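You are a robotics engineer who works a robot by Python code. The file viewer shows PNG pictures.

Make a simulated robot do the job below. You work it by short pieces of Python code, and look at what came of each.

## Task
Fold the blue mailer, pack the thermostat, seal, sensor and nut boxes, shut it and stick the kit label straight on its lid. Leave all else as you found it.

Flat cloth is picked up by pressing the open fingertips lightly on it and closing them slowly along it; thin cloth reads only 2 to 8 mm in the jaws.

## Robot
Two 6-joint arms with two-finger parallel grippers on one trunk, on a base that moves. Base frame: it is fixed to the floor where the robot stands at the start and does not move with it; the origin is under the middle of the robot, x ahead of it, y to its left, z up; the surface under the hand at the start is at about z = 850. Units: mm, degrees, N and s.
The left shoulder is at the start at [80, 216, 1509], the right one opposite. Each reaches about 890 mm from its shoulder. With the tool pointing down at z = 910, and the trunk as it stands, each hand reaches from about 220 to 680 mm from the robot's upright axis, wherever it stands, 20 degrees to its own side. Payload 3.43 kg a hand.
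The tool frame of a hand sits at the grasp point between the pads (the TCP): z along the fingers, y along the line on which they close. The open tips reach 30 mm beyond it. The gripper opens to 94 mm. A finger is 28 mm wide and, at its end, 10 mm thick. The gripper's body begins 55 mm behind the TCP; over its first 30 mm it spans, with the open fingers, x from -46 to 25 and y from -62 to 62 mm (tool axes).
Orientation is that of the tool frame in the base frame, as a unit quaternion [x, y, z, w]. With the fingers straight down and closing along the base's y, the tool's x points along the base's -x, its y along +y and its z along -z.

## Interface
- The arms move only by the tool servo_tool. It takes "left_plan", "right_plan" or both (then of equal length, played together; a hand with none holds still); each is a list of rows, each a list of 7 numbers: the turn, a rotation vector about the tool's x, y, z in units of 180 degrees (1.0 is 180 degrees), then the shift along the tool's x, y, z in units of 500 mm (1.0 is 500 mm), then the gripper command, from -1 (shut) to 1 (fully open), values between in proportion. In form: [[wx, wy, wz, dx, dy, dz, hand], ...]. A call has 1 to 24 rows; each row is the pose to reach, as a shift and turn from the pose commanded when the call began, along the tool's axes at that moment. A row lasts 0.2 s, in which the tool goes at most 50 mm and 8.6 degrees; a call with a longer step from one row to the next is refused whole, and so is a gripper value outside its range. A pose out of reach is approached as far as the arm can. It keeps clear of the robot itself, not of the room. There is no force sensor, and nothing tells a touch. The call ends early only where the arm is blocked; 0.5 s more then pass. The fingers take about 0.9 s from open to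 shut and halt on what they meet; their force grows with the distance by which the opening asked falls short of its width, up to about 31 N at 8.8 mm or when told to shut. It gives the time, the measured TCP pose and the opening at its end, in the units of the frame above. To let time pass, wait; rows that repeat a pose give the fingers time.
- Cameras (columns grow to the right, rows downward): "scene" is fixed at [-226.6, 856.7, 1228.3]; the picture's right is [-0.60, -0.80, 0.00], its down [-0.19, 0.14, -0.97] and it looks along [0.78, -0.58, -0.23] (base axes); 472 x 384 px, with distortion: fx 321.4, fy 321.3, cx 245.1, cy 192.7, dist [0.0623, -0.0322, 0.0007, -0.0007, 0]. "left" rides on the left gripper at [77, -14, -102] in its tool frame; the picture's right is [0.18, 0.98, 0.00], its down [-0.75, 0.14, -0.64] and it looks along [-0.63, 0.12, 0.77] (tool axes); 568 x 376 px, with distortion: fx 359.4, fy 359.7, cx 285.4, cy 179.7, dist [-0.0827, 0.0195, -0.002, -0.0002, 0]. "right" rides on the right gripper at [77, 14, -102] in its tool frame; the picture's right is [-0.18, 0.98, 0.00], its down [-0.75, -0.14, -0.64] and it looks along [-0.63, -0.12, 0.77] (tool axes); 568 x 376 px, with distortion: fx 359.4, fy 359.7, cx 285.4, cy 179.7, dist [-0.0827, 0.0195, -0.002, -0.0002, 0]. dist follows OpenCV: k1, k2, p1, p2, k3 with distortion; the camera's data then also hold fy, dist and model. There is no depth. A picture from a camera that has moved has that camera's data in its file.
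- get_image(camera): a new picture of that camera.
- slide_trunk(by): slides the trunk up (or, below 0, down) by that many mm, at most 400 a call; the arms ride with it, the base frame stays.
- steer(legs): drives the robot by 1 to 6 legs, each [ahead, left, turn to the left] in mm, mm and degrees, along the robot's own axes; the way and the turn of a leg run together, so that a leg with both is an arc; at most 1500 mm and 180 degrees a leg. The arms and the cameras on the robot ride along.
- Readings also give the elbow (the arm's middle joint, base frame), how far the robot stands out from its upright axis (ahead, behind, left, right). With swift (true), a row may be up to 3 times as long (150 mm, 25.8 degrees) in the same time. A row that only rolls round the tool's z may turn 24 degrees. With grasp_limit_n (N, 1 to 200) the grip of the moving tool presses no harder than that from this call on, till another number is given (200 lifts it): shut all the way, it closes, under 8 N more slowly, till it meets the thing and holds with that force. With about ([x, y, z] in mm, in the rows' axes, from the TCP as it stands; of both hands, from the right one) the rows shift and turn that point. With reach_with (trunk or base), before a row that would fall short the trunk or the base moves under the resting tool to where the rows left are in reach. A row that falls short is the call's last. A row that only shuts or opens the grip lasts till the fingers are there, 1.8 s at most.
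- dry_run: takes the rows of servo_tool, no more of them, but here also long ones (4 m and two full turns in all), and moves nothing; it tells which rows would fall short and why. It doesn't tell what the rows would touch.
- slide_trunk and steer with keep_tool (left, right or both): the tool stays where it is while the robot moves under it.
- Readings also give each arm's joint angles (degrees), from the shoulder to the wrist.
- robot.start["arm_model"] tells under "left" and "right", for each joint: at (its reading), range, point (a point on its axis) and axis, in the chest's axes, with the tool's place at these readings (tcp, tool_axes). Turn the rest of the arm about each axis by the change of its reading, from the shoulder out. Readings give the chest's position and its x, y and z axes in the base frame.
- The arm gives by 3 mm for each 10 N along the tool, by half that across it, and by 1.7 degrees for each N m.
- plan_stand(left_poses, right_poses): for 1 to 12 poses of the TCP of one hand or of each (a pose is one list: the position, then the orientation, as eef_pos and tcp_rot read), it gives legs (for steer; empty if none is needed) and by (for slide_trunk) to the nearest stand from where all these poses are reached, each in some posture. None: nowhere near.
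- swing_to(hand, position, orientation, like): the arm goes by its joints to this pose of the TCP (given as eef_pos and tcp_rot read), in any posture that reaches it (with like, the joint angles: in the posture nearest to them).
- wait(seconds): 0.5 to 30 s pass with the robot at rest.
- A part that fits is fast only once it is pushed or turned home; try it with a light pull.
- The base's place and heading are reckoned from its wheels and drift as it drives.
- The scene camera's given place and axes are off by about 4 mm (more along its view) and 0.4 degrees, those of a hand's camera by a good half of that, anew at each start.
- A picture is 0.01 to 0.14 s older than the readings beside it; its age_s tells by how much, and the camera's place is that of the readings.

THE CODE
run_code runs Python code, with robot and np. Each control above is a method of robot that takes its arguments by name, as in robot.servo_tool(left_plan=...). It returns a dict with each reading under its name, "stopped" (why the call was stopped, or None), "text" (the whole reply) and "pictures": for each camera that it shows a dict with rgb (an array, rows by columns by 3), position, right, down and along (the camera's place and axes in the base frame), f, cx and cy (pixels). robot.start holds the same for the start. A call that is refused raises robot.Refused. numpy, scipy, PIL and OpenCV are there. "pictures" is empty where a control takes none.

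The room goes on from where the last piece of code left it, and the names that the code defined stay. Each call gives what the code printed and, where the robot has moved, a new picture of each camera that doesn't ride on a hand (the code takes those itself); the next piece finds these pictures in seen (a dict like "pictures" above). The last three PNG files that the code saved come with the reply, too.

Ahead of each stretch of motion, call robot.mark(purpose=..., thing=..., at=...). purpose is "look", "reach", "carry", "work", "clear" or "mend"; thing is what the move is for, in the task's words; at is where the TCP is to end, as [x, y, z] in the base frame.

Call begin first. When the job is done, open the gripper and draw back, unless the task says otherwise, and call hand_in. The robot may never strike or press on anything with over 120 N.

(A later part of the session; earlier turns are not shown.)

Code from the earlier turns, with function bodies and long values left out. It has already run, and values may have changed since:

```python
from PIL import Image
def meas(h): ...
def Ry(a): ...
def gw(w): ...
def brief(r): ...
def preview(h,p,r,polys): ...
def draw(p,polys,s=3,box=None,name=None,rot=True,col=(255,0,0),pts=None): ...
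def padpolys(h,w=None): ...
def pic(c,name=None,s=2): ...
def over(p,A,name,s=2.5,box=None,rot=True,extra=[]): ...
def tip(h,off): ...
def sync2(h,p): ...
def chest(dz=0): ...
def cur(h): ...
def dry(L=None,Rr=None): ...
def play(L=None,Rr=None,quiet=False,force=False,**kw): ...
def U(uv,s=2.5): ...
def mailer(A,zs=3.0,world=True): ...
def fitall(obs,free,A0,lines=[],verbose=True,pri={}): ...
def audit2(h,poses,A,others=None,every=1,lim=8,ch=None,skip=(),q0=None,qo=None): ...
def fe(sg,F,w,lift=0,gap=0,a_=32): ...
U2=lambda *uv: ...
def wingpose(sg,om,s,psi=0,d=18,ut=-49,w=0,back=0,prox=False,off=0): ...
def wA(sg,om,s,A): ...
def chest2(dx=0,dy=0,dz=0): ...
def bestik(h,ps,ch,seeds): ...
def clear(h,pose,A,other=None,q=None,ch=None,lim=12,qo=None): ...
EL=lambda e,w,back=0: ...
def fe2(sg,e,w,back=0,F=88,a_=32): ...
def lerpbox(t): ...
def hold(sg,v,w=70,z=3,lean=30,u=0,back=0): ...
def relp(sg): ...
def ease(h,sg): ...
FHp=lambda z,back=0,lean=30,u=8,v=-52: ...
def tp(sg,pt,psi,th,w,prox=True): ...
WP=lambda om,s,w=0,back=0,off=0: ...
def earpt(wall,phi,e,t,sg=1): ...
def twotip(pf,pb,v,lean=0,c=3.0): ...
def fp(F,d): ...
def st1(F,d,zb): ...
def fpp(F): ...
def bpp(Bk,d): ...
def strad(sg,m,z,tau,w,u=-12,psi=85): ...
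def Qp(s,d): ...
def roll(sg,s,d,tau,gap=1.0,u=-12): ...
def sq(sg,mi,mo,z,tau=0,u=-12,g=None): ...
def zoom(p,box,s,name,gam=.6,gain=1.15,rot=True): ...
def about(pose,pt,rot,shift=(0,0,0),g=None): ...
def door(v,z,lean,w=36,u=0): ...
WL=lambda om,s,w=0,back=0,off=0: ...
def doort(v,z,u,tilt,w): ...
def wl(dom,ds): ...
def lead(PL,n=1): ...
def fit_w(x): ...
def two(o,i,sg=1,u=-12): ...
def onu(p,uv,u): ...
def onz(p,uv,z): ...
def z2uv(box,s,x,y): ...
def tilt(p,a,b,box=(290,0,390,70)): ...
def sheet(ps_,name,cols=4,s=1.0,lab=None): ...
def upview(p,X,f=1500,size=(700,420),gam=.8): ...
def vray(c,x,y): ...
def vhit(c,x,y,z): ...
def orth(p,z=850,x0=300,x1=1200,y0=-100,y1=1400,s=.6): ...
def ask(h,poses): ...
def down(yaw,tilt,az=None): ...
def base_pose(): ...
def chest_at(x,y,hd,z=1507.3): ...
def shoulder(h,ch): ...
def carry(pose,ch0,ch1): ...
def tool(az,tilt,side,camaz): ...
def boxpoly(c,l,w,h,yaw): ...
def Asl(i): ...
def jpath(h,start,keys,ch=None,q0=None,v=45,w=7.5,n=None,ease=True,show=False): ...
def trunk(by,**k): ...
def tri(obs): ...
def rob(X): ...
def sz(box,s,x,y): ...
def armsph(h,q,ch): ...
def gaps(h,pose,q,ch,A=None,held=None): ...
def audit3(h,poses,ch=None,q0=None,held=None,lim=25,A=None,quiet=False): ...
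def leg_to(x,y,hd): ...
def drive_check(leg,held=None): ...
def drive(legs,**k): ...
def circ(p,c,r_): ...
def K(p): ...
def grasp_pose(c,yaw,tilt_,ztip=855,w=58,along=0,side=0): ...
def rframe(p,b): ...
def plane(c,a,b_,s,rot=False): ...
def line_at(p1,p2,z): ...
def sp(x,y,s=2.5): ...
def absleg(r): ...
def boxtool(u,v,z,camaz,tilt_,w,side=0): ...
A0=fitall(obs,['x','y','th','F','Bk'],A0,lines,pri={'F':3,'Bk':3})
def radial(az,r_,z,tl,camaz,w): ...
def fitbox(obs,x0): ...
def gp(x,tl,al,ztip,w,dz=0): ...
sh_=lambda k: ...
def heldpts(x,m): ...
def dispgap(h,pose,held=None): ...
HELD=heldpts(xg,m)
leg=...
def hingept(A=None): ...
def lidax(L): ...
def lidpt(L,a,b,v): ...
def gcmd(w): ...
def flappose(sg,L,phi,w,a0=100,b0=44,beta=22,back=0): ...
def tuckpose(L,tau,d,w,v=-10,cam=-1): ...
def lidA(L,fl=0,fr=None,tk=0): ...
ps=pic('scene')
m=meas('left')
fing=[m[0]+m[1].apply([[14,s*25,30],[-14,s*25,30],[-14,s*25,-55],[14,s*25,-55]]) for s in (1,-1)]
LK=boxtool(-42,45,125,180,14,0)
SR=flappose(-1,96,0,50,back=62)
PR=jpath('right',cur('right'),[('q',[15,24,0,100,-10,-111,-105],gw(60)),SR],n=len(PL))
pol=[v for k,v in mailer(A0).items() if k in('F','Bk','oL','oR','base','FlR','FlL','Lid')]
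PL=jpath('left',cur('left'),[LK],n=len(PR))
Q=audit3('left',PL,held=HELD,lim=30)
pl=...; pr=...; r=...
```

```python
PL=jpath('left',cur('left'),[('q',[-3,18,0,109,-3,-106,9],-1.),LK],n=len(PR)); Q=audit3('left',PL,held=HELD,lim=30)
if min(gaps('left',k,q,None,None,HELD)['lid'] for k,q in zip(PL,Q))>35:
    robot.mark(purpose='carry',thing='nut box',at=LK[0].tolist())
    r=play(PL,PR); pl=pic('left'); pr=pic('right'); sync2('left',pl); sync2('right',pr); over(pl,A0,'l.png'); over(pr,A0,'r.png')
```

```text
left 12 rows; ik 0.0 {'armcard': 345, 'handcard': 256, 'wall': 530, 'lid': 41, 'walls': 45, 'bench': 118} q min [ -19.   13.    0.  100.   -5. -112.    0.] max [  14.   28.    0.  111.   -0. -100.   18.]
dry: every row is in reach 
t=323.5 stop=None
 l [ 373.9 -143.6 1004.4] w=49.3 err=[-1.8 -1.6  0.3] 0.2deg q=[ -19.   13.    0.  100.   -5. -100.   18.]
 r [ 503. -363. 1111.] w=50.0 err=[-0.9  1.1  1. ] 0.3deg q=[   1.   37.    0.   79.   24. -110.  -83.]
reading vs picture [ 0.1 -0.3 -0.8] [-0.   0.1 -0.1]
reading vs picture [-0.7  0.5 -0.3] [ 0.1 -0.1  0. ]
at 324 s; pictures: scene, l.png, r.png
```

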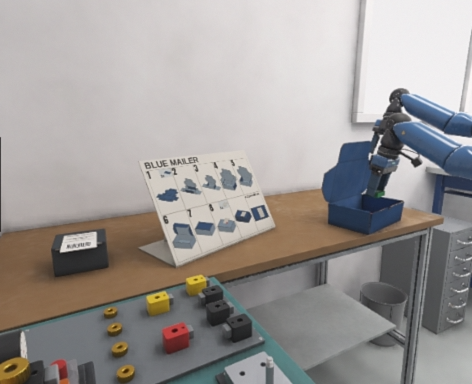

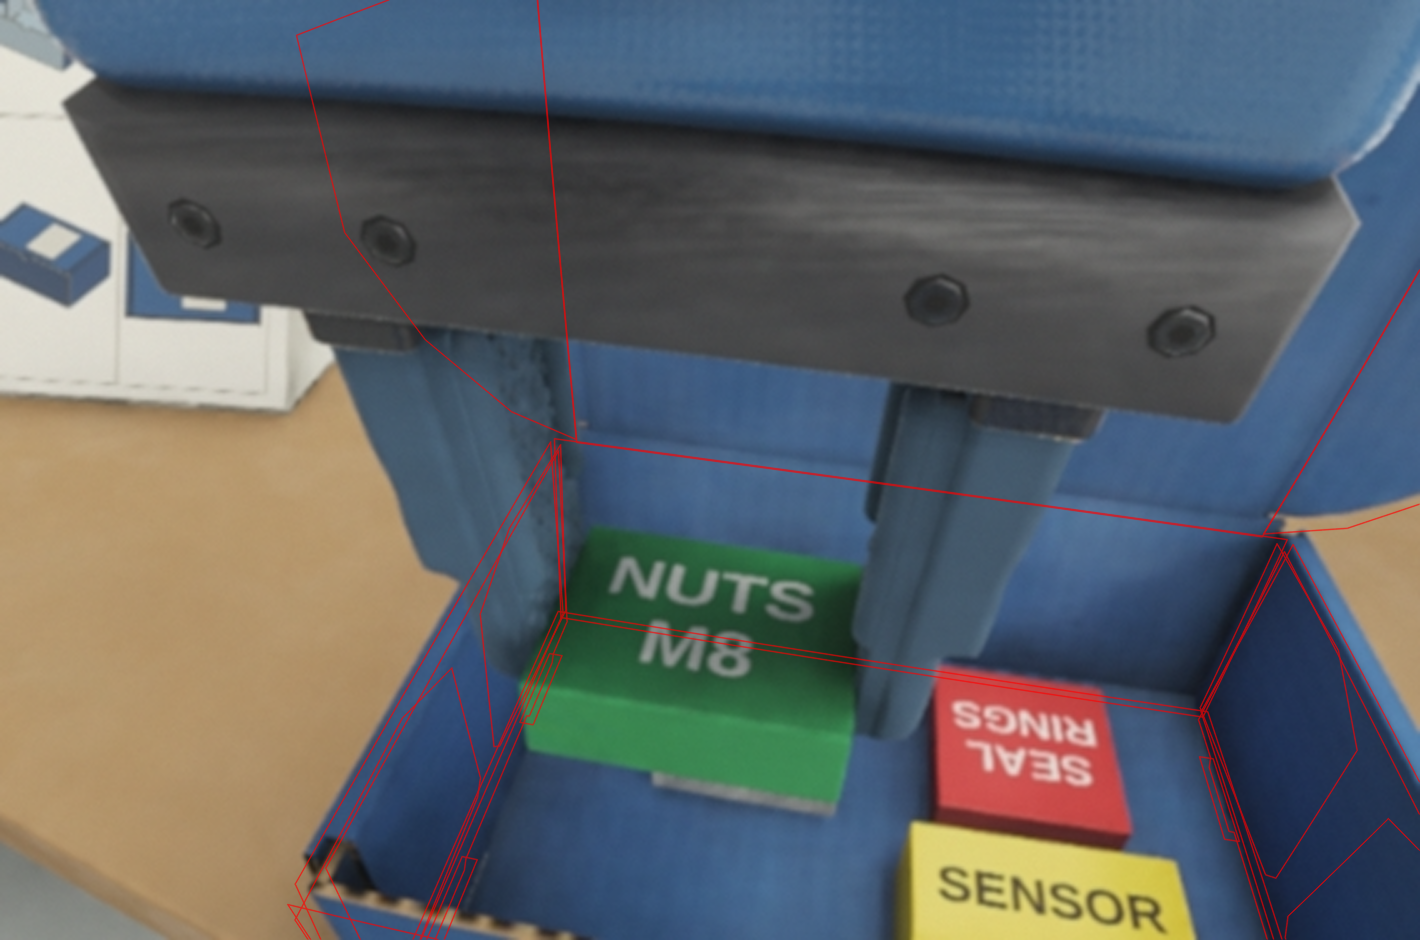

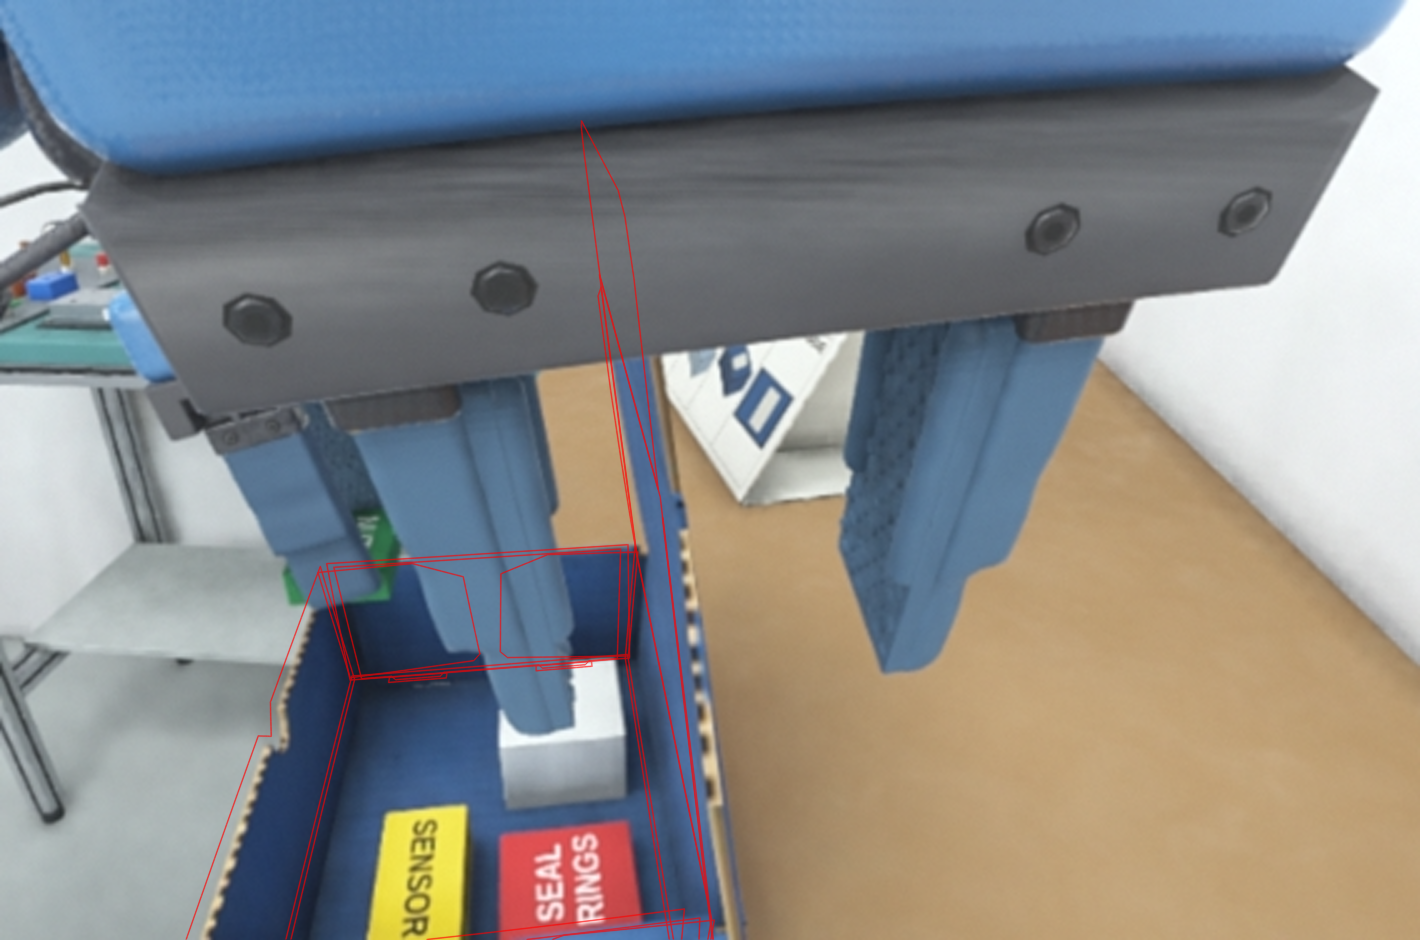

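```python
obs=[(pl,U((313,886)),'F',2),(pl,U((1200,698)),None,(76,-108,3)),(pl,U((309,854)),'oL',3),(pl,U((1272,517)),'Lid',0),(pl,U((581,425)),'Lid',1)]
lines=[(pl,U((560,934)),'F',2,6),(pr,U((305,640)),'F',2,6),(pr,U((218,920)),'F',2,6),(pr,U((356,690)),'base',0,3),(pr,U((297,920)),'base',0,3),(pr,U((612,365)),'Lid',1,2),(pr,U((635,500)),'Lid',1,2),(pr,U((683,535)),'FlR',4,5),(pr,U((709,790)),'FlR',4,5)]
A0=fitall(obs,['x','y','th','F','Bk','Lid','FlR'],A0,lines,pri={'F':3,'Bk':3,'FlR':20})
over(pl,A0,'l.png'); over(pr,A0,'r.png'); zoom(pr,(230,0,360,240),4,'z.png',gam=.7)
```

```text
{'x': 433.2, 'y': -185.0, 'th': 4.2, 'F': 85.8, 'Bk': 85.2, 'Lid': 11.6, 'FlR': 5.6} res [ 0.5  1.9  5.9  0.3 -3.4 -3.8  4.2 -3.7 -1.7 -3.9 -0.4 -0.2 -2.1 -0.2 -2.  -2.7 -1.1  0.8 -0. ]
at 324 s; pictures: l.png, r.png, z.png
```

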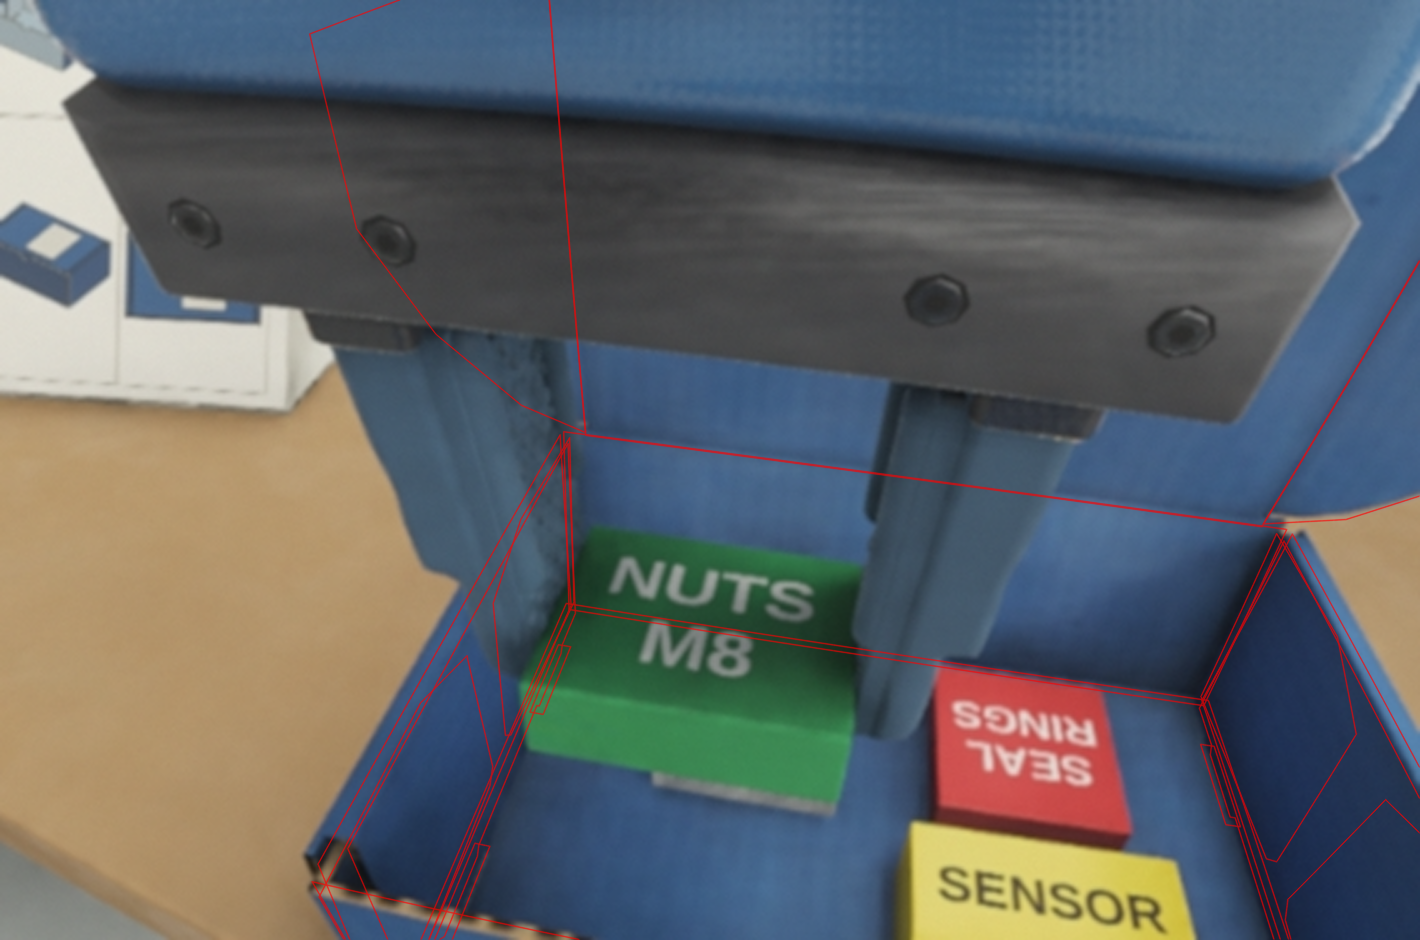

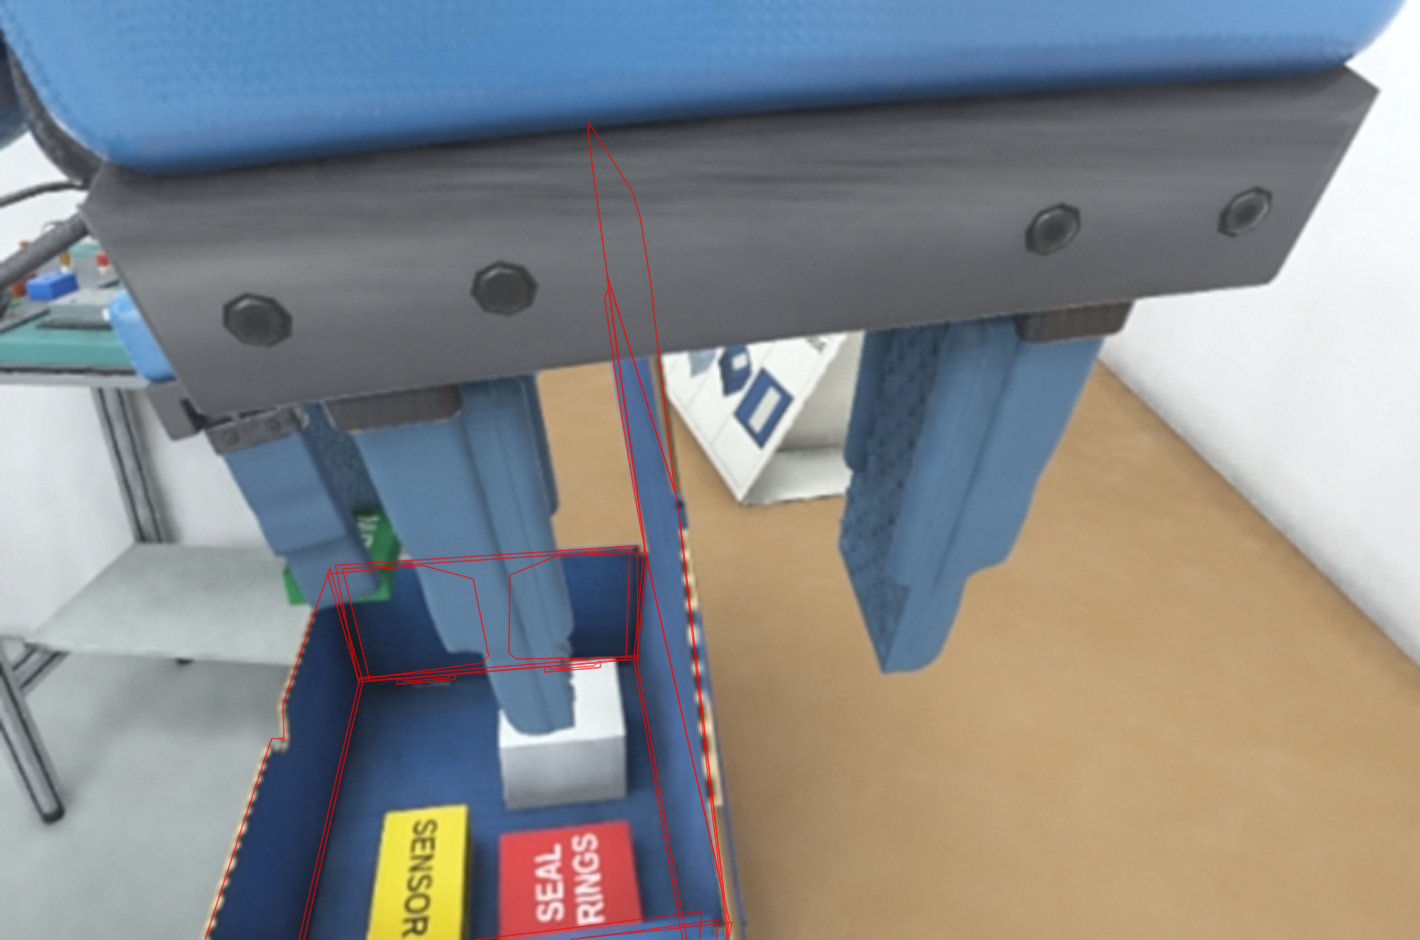

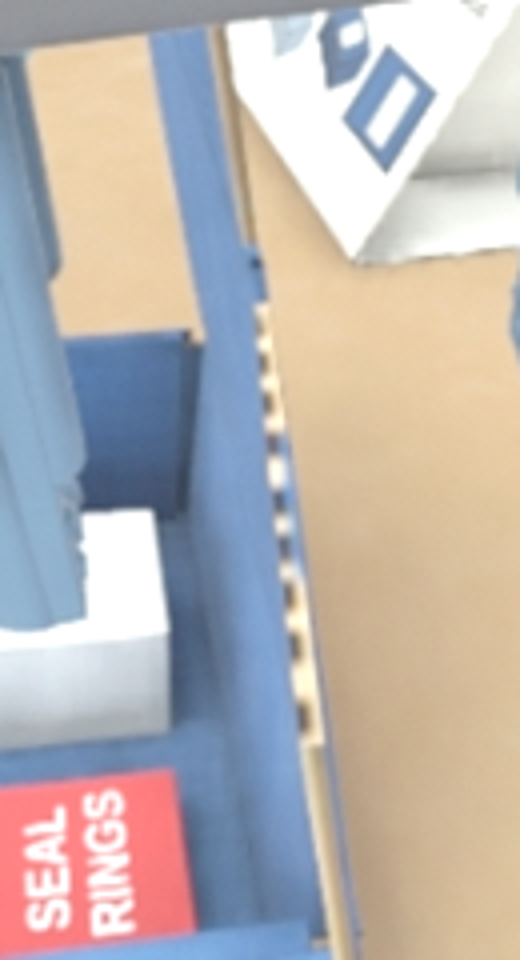

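```python
PN=boxtool(-22,45,9.8,180,14,0)
PL=jpath('left',cur('left'),[boxtool(-28,45,60,180,14,0),PN],v=40); PL=PL[:-1]+[(PN[0]+[0,0,6],PN[1],-1.),PN]
audit3('left',PL,held=HELD,lim=8)
robot.mark(purpose='carry',thing='nut box',at=PN[0].tolist())
r=play(PL); pl=pic('left'); pr=pic('right'); over(pl,A0,'l.png'); print(np.round(tip('left',(0,0,30)),1))
LAM=A0['Bk']+A0['Lid']
c0=cur('left'); g_=gw(63); rel=[(c0[0],c0[1],g_),(c0[0],c0[1],g_)]
SL=flappose(1,LAM,0,50,back=62)
keys=[boxtool(-30,46,70,180,14,63),boxtool(-40,75,150,170,14,60),SL]
PL=rel+jpath('left',rel[-1],keys); audit3('left',PL,lim=25); audit2('left',PL,A0,others=cur('right'))
```

```text
4 [ 401. -142.  889.]  {'bench': 3} [ 16.  76. -78.]
left 5 rows; ik 0.0 {'armcard': 330, 'handcard': 275, 'wall': 522, 'lid': 75, 'walls': 9, 'bench': 3} q min [-19.  14.   0.  76.  -5. -96.  18.] max [-18.  16.   0.  96.  -4. -78.  19.]
dry: every row is in reach 
t=324.8 stop=None
 l [ 402.6 -143.3  888.2] w=49.3 err=[ 1.9 -1.1 -0.7] 0.3deg q=[-18.  16.   0.  75.  -5. -78.  20.]
 r [ 502.5 -363.6 1111.8] w=50.0 err=[-0.9 -0.4  0.7] 0.1deg q=[   1.   37.    0.   79.   24. -110.  -83.]
[-20.1  43.8   9.1]
   0 [ 401. -142.  889.]  {'walls': 9, 'bench': 6} [ 16.  75. -78.]
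   1 [ 401. -142.  889.]  {'walls': 9, 'bench': 6} [ 16.  75. -78.]
   2 [ 398. -143.  910.]  {'walls': 17} [ 15.  80. -82.]
   3 [ 392. -142.  953.]  {'walls': 22} [ 14.  89. -90.]
   12 [ 425.  -39. 1076.]  {'lid': 22} [  24.   97. -110.]
   13 [ 437.  -29. 1085.]  {'lid': 12} [  27.   94. -110.]
   14 [ 450.  -20. 1093.]  {'lid': 17} [  30.   90. -110.]
left 18 rows; ik 0.0 {'armcard': 257, 'handcard': 213, 'wall': 449, 'lid': 12, 'walls': 9, 'bench': 6} q min [ -18.   14.    0.   75.   -4. -111.  -89.] max [  9.  37.   0. 103.  24. -78.  19.]
   l 0 [-29.  45.  39.]  ['f+-base 5', 'f+-table 6', 'f--base 5', 'f--table 6']
   l 1 [-29.  45.  39.]  ['f+-base 5', 'f+-table 6', 'f--base 5', 'f--table 6']
left 18 rows, ik 0.0 min [ -18.   14.    0.   75.   -4. -111.  -89.] max [  9.  37.   0. 103.  24. -78.  19.] step 9.0 end [   9.   37.    0.   79.   24. -111.  -89.]
at 325 s; pictures: scene, l.png
```

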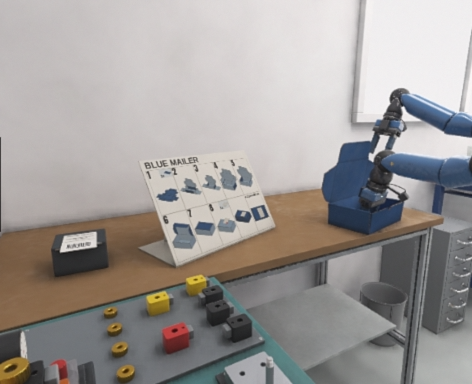

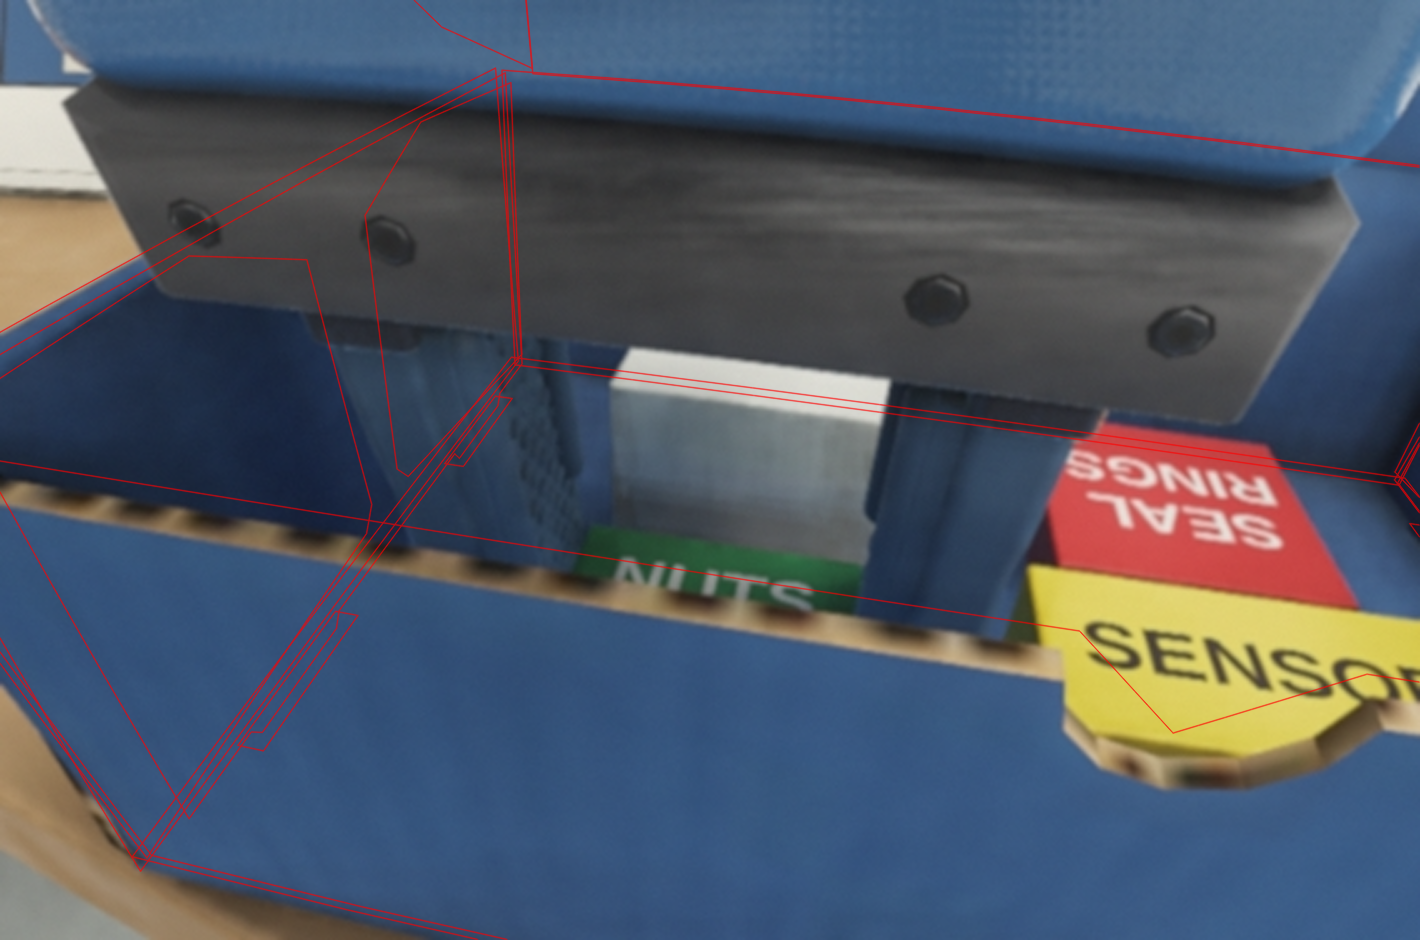

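```python
k1=about(flappose(1,LAM,20,55,back=70,beta=18),(0,0,0),Ry(0),(-45,0,0))
keys=[boxtool(-30,46,70,180,14,63),boxtool(-45,75,150,170,14,60),k1,SL]
PL=rel+jpath('left',rel[-1],keys); Q=audit3('left',PL[4:],lim=25)
if min(gaps('left',k,q,None)['lid'] for k,q in zip(PL[4:],Q))>22 and Q[:,5].min()>-114.5:
    robot.mark(purpose='reach',thing='blue mailer: left lid flap',at=SL[0].tolist())
    r=play(PL); pl=pic('left'); pr=pic('right'); sync2('left',pl); over(pl,A0,'l.png'); over(pr,A0,'r.png')
```

```text
left 14 rows; ik 0.0 {'armcard': 257, 'handcard': 213, 'wall': 449, 'lid': 41, 'walls': 39, 'bench': 114} q min [ -16.   14.    0.   79.   -3. -115.  -89.] max [  9.  37.   0. 104.  24. -97.  13.]
at 325 s; pictures: none, as the robot has not moved
```

```python
k1=about(flappose(1,LAM+7,20,55,back=68,beta=18),(0,0,0),Ry(0),(-22,0,3))
keys=[boxtool(-30,46,70,180,14,63),boxtool(-45,75,150,170,15,60),k1,SL]
PL=rel+jpath('left',rel[-1],keys); Q=audit3('left',PL[4:],lim=25)
if min(gaps('left',k,q,None)['lid'] for k,q in zip(PL[4:],Q))>22 and Q[:,5].min()>-114:
    robot.mark(purpose='reach',thing='blue mailer: left lid flap',at=SL[0].tolist())
    r=play(PL); pl=pic('left'); pr=pic('right'); sync2('left',pl); over(pl,A0,'l.png'); over(pr,A0,'r.png')
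```

```text
left 14 rows; ik 0.0 {'armcard': 257, 'handcard': 213, 'wall': 449, 'lid': 39, 'walls': 39, 'bench': 114} q min [ -16.   13.    0.   79.   -3. -111.  -89.] max [  9.  37.   0. 108.  24. -97.  13.]
dry: every row is in reach 
t=330.0 stop=None
 l [ 481.7    5.1 1108.7] w=50.6 err=[ 1.3  0.7 -1.1] 0.2deg q=[   8.   37.    0.   79.   24. -111.  -89.]
 r [ 504.  -361.9 1110.2] w=50.0 err=[ 0.6  1.3 -0.9] 0.1deg q=[   1.   37.    0.   79.   24. -110.  -83.]
reading vs picture [ 0.5 -0.8 -1.3] [-0.1 -0.   0.2]
at 330 s; pictures: scene, l.png, r.png
```

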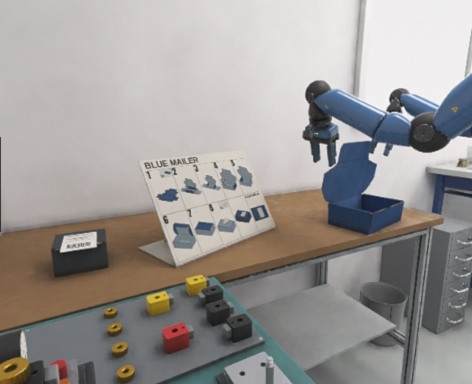

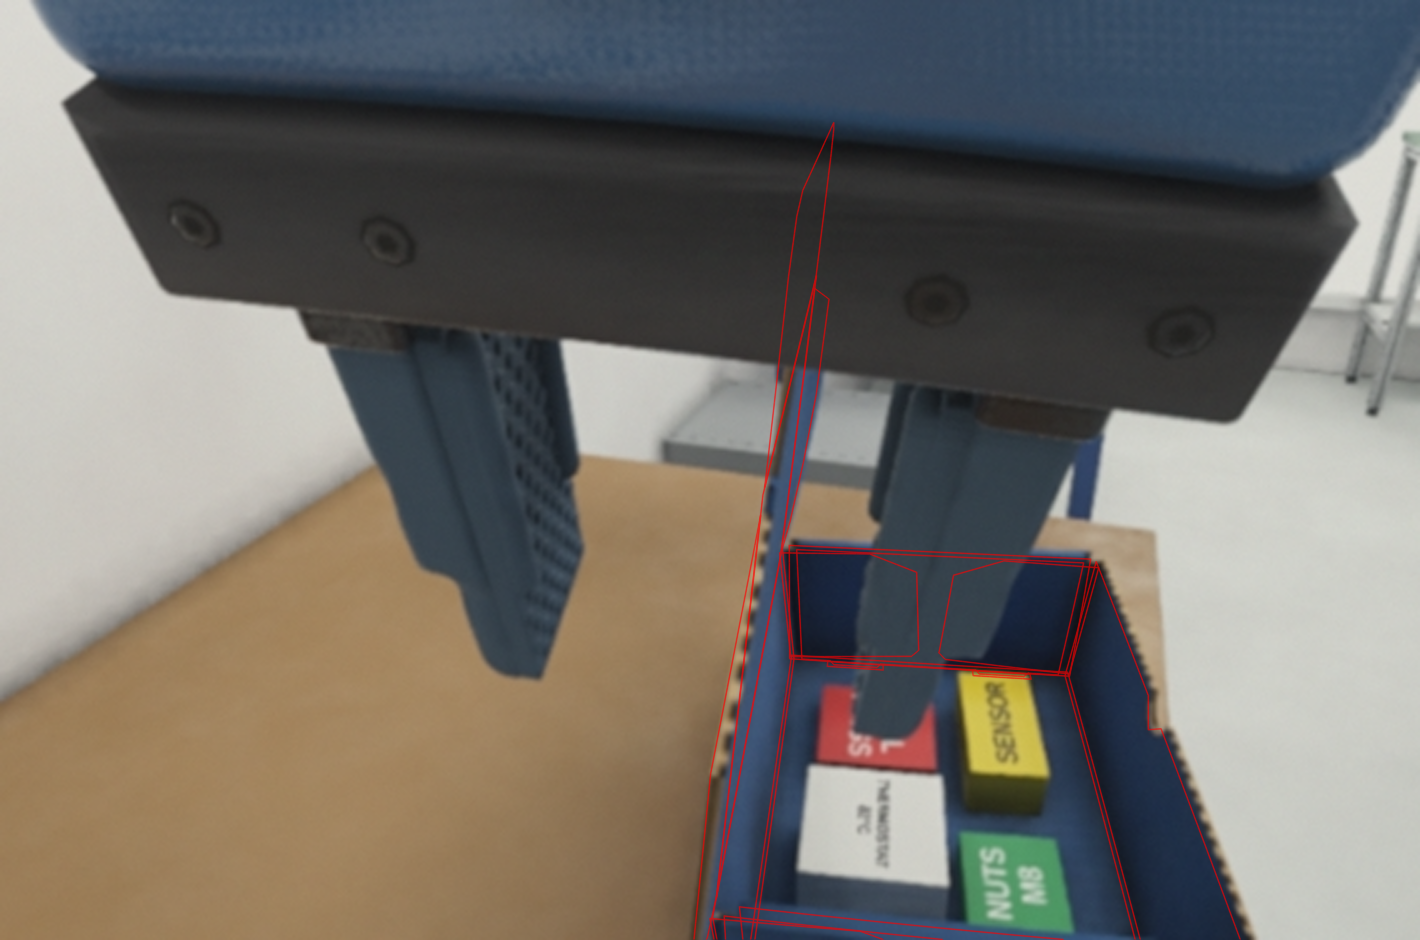

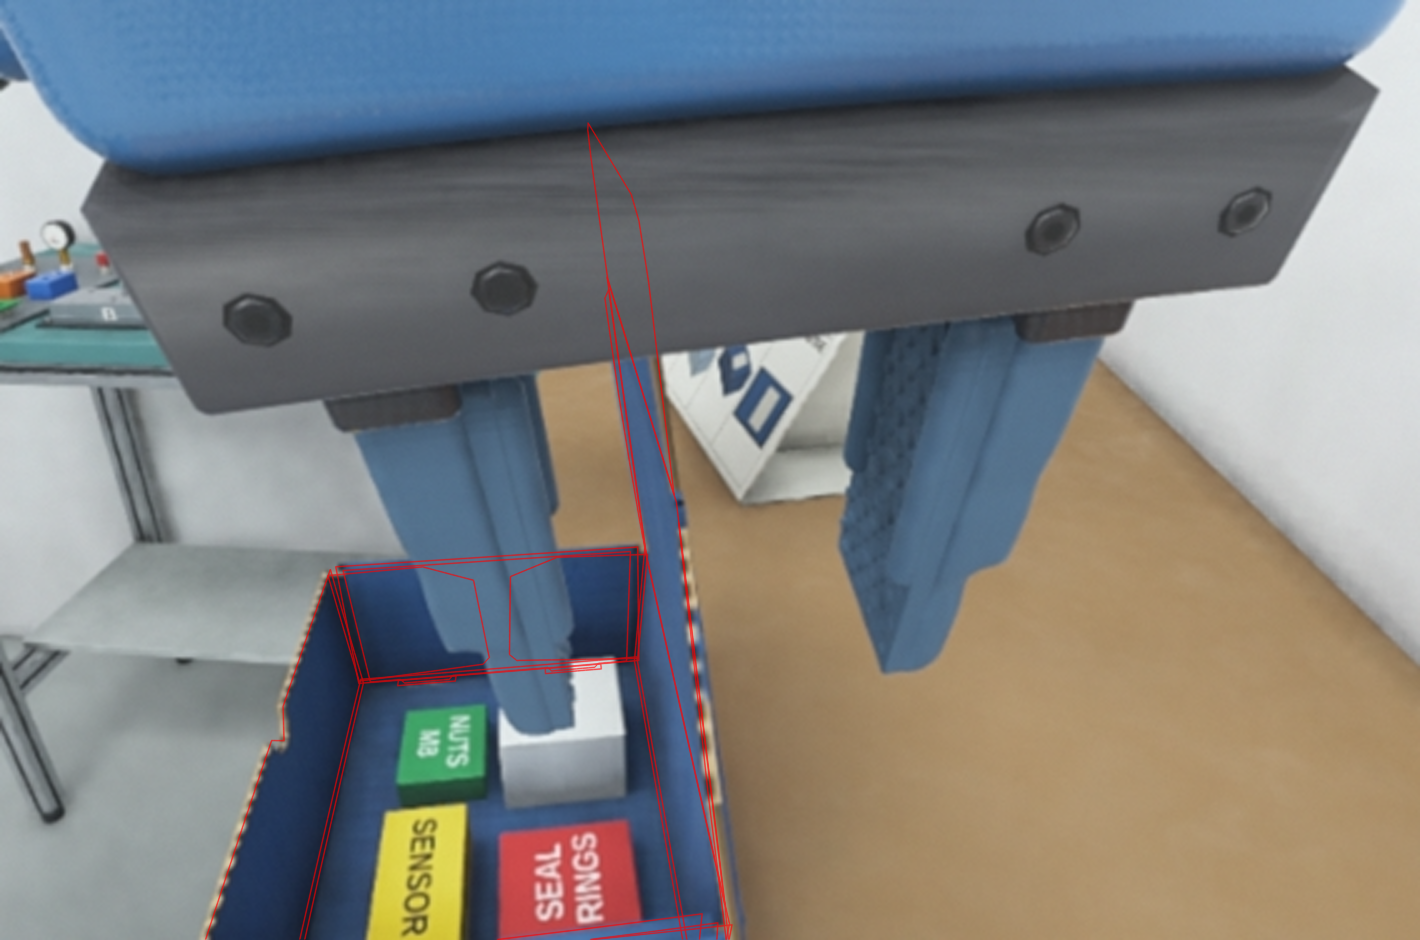

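```python
def FP(sg,L,phi,w,back=0): return flappose(sg,L,phi,w,a0=103,b0=44,beta=22,back=back)
fR0=A0['FlR']
def fold_seq():
    out=[]
    for t in np.r_[.03,.08,.14,np.linspace(.205,1,13)]: out.append((LAM,105*t,fR0+(105-fR0)*t))
    for L in np.r_[LAM+3,np.linspace(LAM+8.5,143,8),146]: out.append((L,105,105))
    return out
SEQ=fold_seq(); LL=[FP(1,L,a,0) for L,a,b_ in SEQ]; RR=[FP(-1,L,b_,0) for L,a,b_ in SEQ]; AA=[lidA(L,a,b_) for L,a,b_ in SEQ]
audit2('left',LL,AA,others=RR,skip=('f+-FlL','f--FlL'),lim=7); audit2('right',RR,AA,others=LL,skip=('f+-FlR','f--FlR'),lim=7)
PL=[FP(1,LAM,0,w,bk) for w,bk in ((36,50),(30,28),(24,8),(22,0))]; PR=[FP(-1,LAM,fR0,w,bk) for w,bk in ((36,50),(30,28),(24,8),(22,0))]
robot.mark(purpose='reach',thing='blue mailer: both lid flaps',at=PL[-1][0].tolist())
r=play(PL,PR,grasp_limit_n=200); pl=pic('left'); pr=pic('right'); over(pl,A0,'l.png',extra=padpolys('left')); over(pr,A0,'r.png',extra=padpolys('right'));
```

```text
left 26 rows, ik 0.0 min [ -24.  -11.    0.   75.  -83. -102.  -87.] max [  6.  34.   0. 108.  23. -30. 102.] step 18.0 end [-24. -10.   0.  90. -83. -30. 102.]
right 26 rows, ik 0.0 min [-34.  -6.   0.  77. -82. -99. -77.] max [ -1.  32.   0. 103.  22. -38. 103.] step 15.0 end [-34.  -6.   0.  85. -82. -38. 103.]
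dry: every row is in reach 
t=331.8 stop=None
 l [ 490.1  -18.4 1053.3] w=22.1 err=[ 1.7 -0.1 -2.3] 0.3deg q=[   6.   35.    0.   72.   23. -102.  -91.]
 r [ 506.1 -342.1 1053.8] w=22.1 err=[-0.4 -0.  -1.2] 0.3deg q=[ -1.  34.   0.  75.  22. -99. -80.]
at 332 s; pictures: scene, l.png, r.png
```

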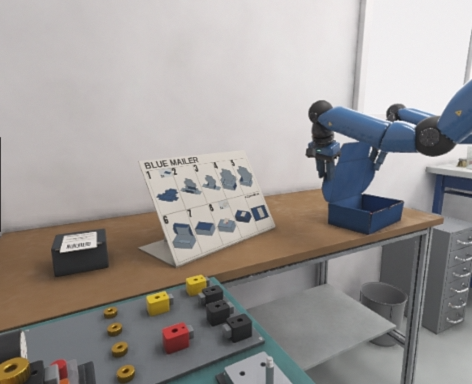

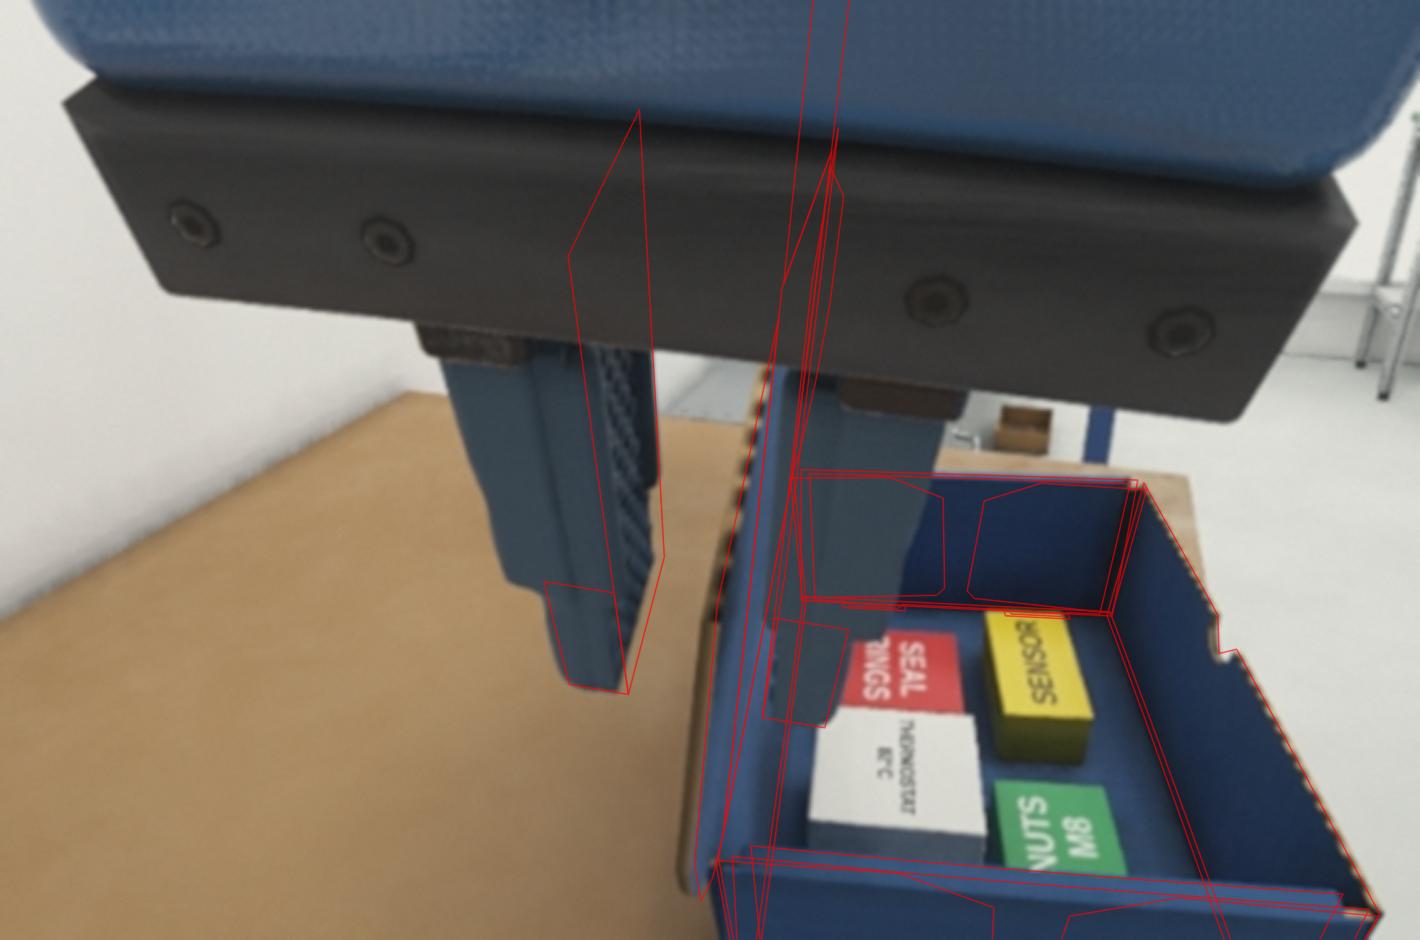

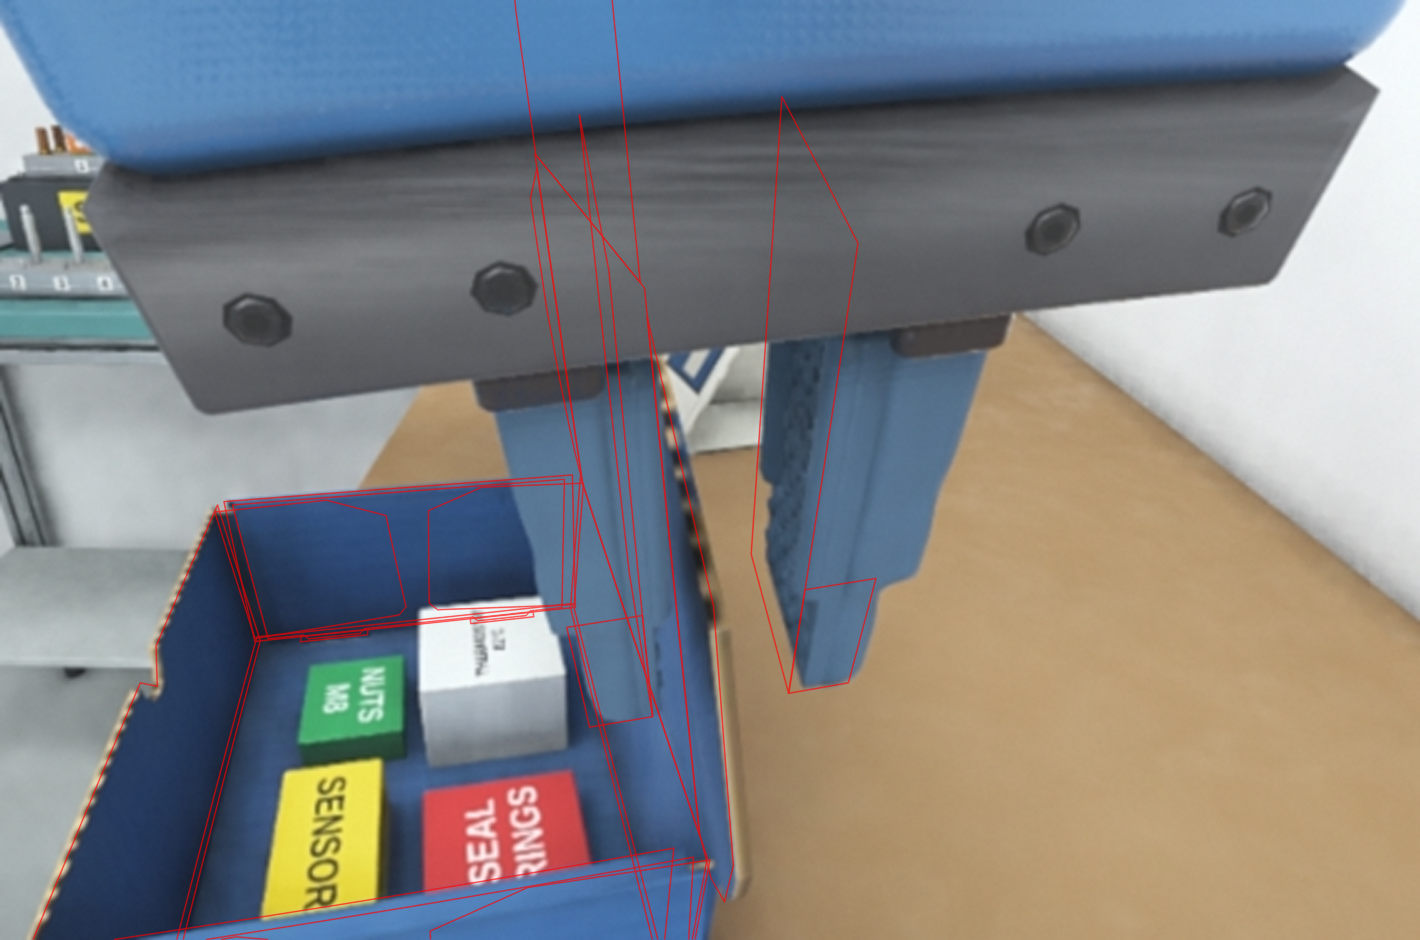

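```python
sync2('left',pl); sync2('right',pr)
robot.mark(purpose='work',thing='blue mailer: fold both lid flaps in',at=LL[15][0].tolist())
r=play([FP(1,LAM,0,0)],[FP(-1,LAM,fR0,0)])
if max(r['left_gripper_width'],r['right_gripper_width'])<9 and min(r['left_gripper_width'],r['right_gripper_width'])>0.8:
    r=play(LL[:16],RR[:16]); A0=lidA(LAM,105)
    pl=pic('left'); pr=pic('right'); ps=pic('scene'); over(pl,A0,'l.png'); over(pr,A0,'r.png'); draw(ps,list(mailer(A0).values()),7,(290,110,450,250),'s2.png',rot=False)
```

```text
reading vs picture [-0.3 -0.9 -0.1] [-0.1 -0.1  0.1]
reading vs picture [-1.9 -0.5  0.2] [-0.1  0.  -0. ]
dry: every row is in reach 
t=332.6 stop=None
 l [ 487.7  -17.8 1056.6] w=2.1 err=[-0.7  0.5  1. ] 0.5deg q=[   6.   35.    0.   74.   23. -102.  -90.]
 r [ 505.7 -342.6 1054.2] w=1.7 err=[-0.8 -0.5 -0.8] 0.3deg q=[ -1.  34.   0.  75.  22. -99. -80.]
dry: every row is in reach 
t=336.4 stop=None
 l [ 438.7  -92.4 1049.8] w=2.0 err=[-1.9 -0.9  0.4] 0.4deg q=[-15.  16.   0. 101. -13. -91.  28.]
 r [ 453.7 -276.9 1049.2] w=1.7 err=[-0.3 -0.5 -0.2] 0.3deg q=[-22.  20.   0.  95. -15. -90.  34.]
at 336 s; pictures: scene, l.png, r.png, s2.png
```

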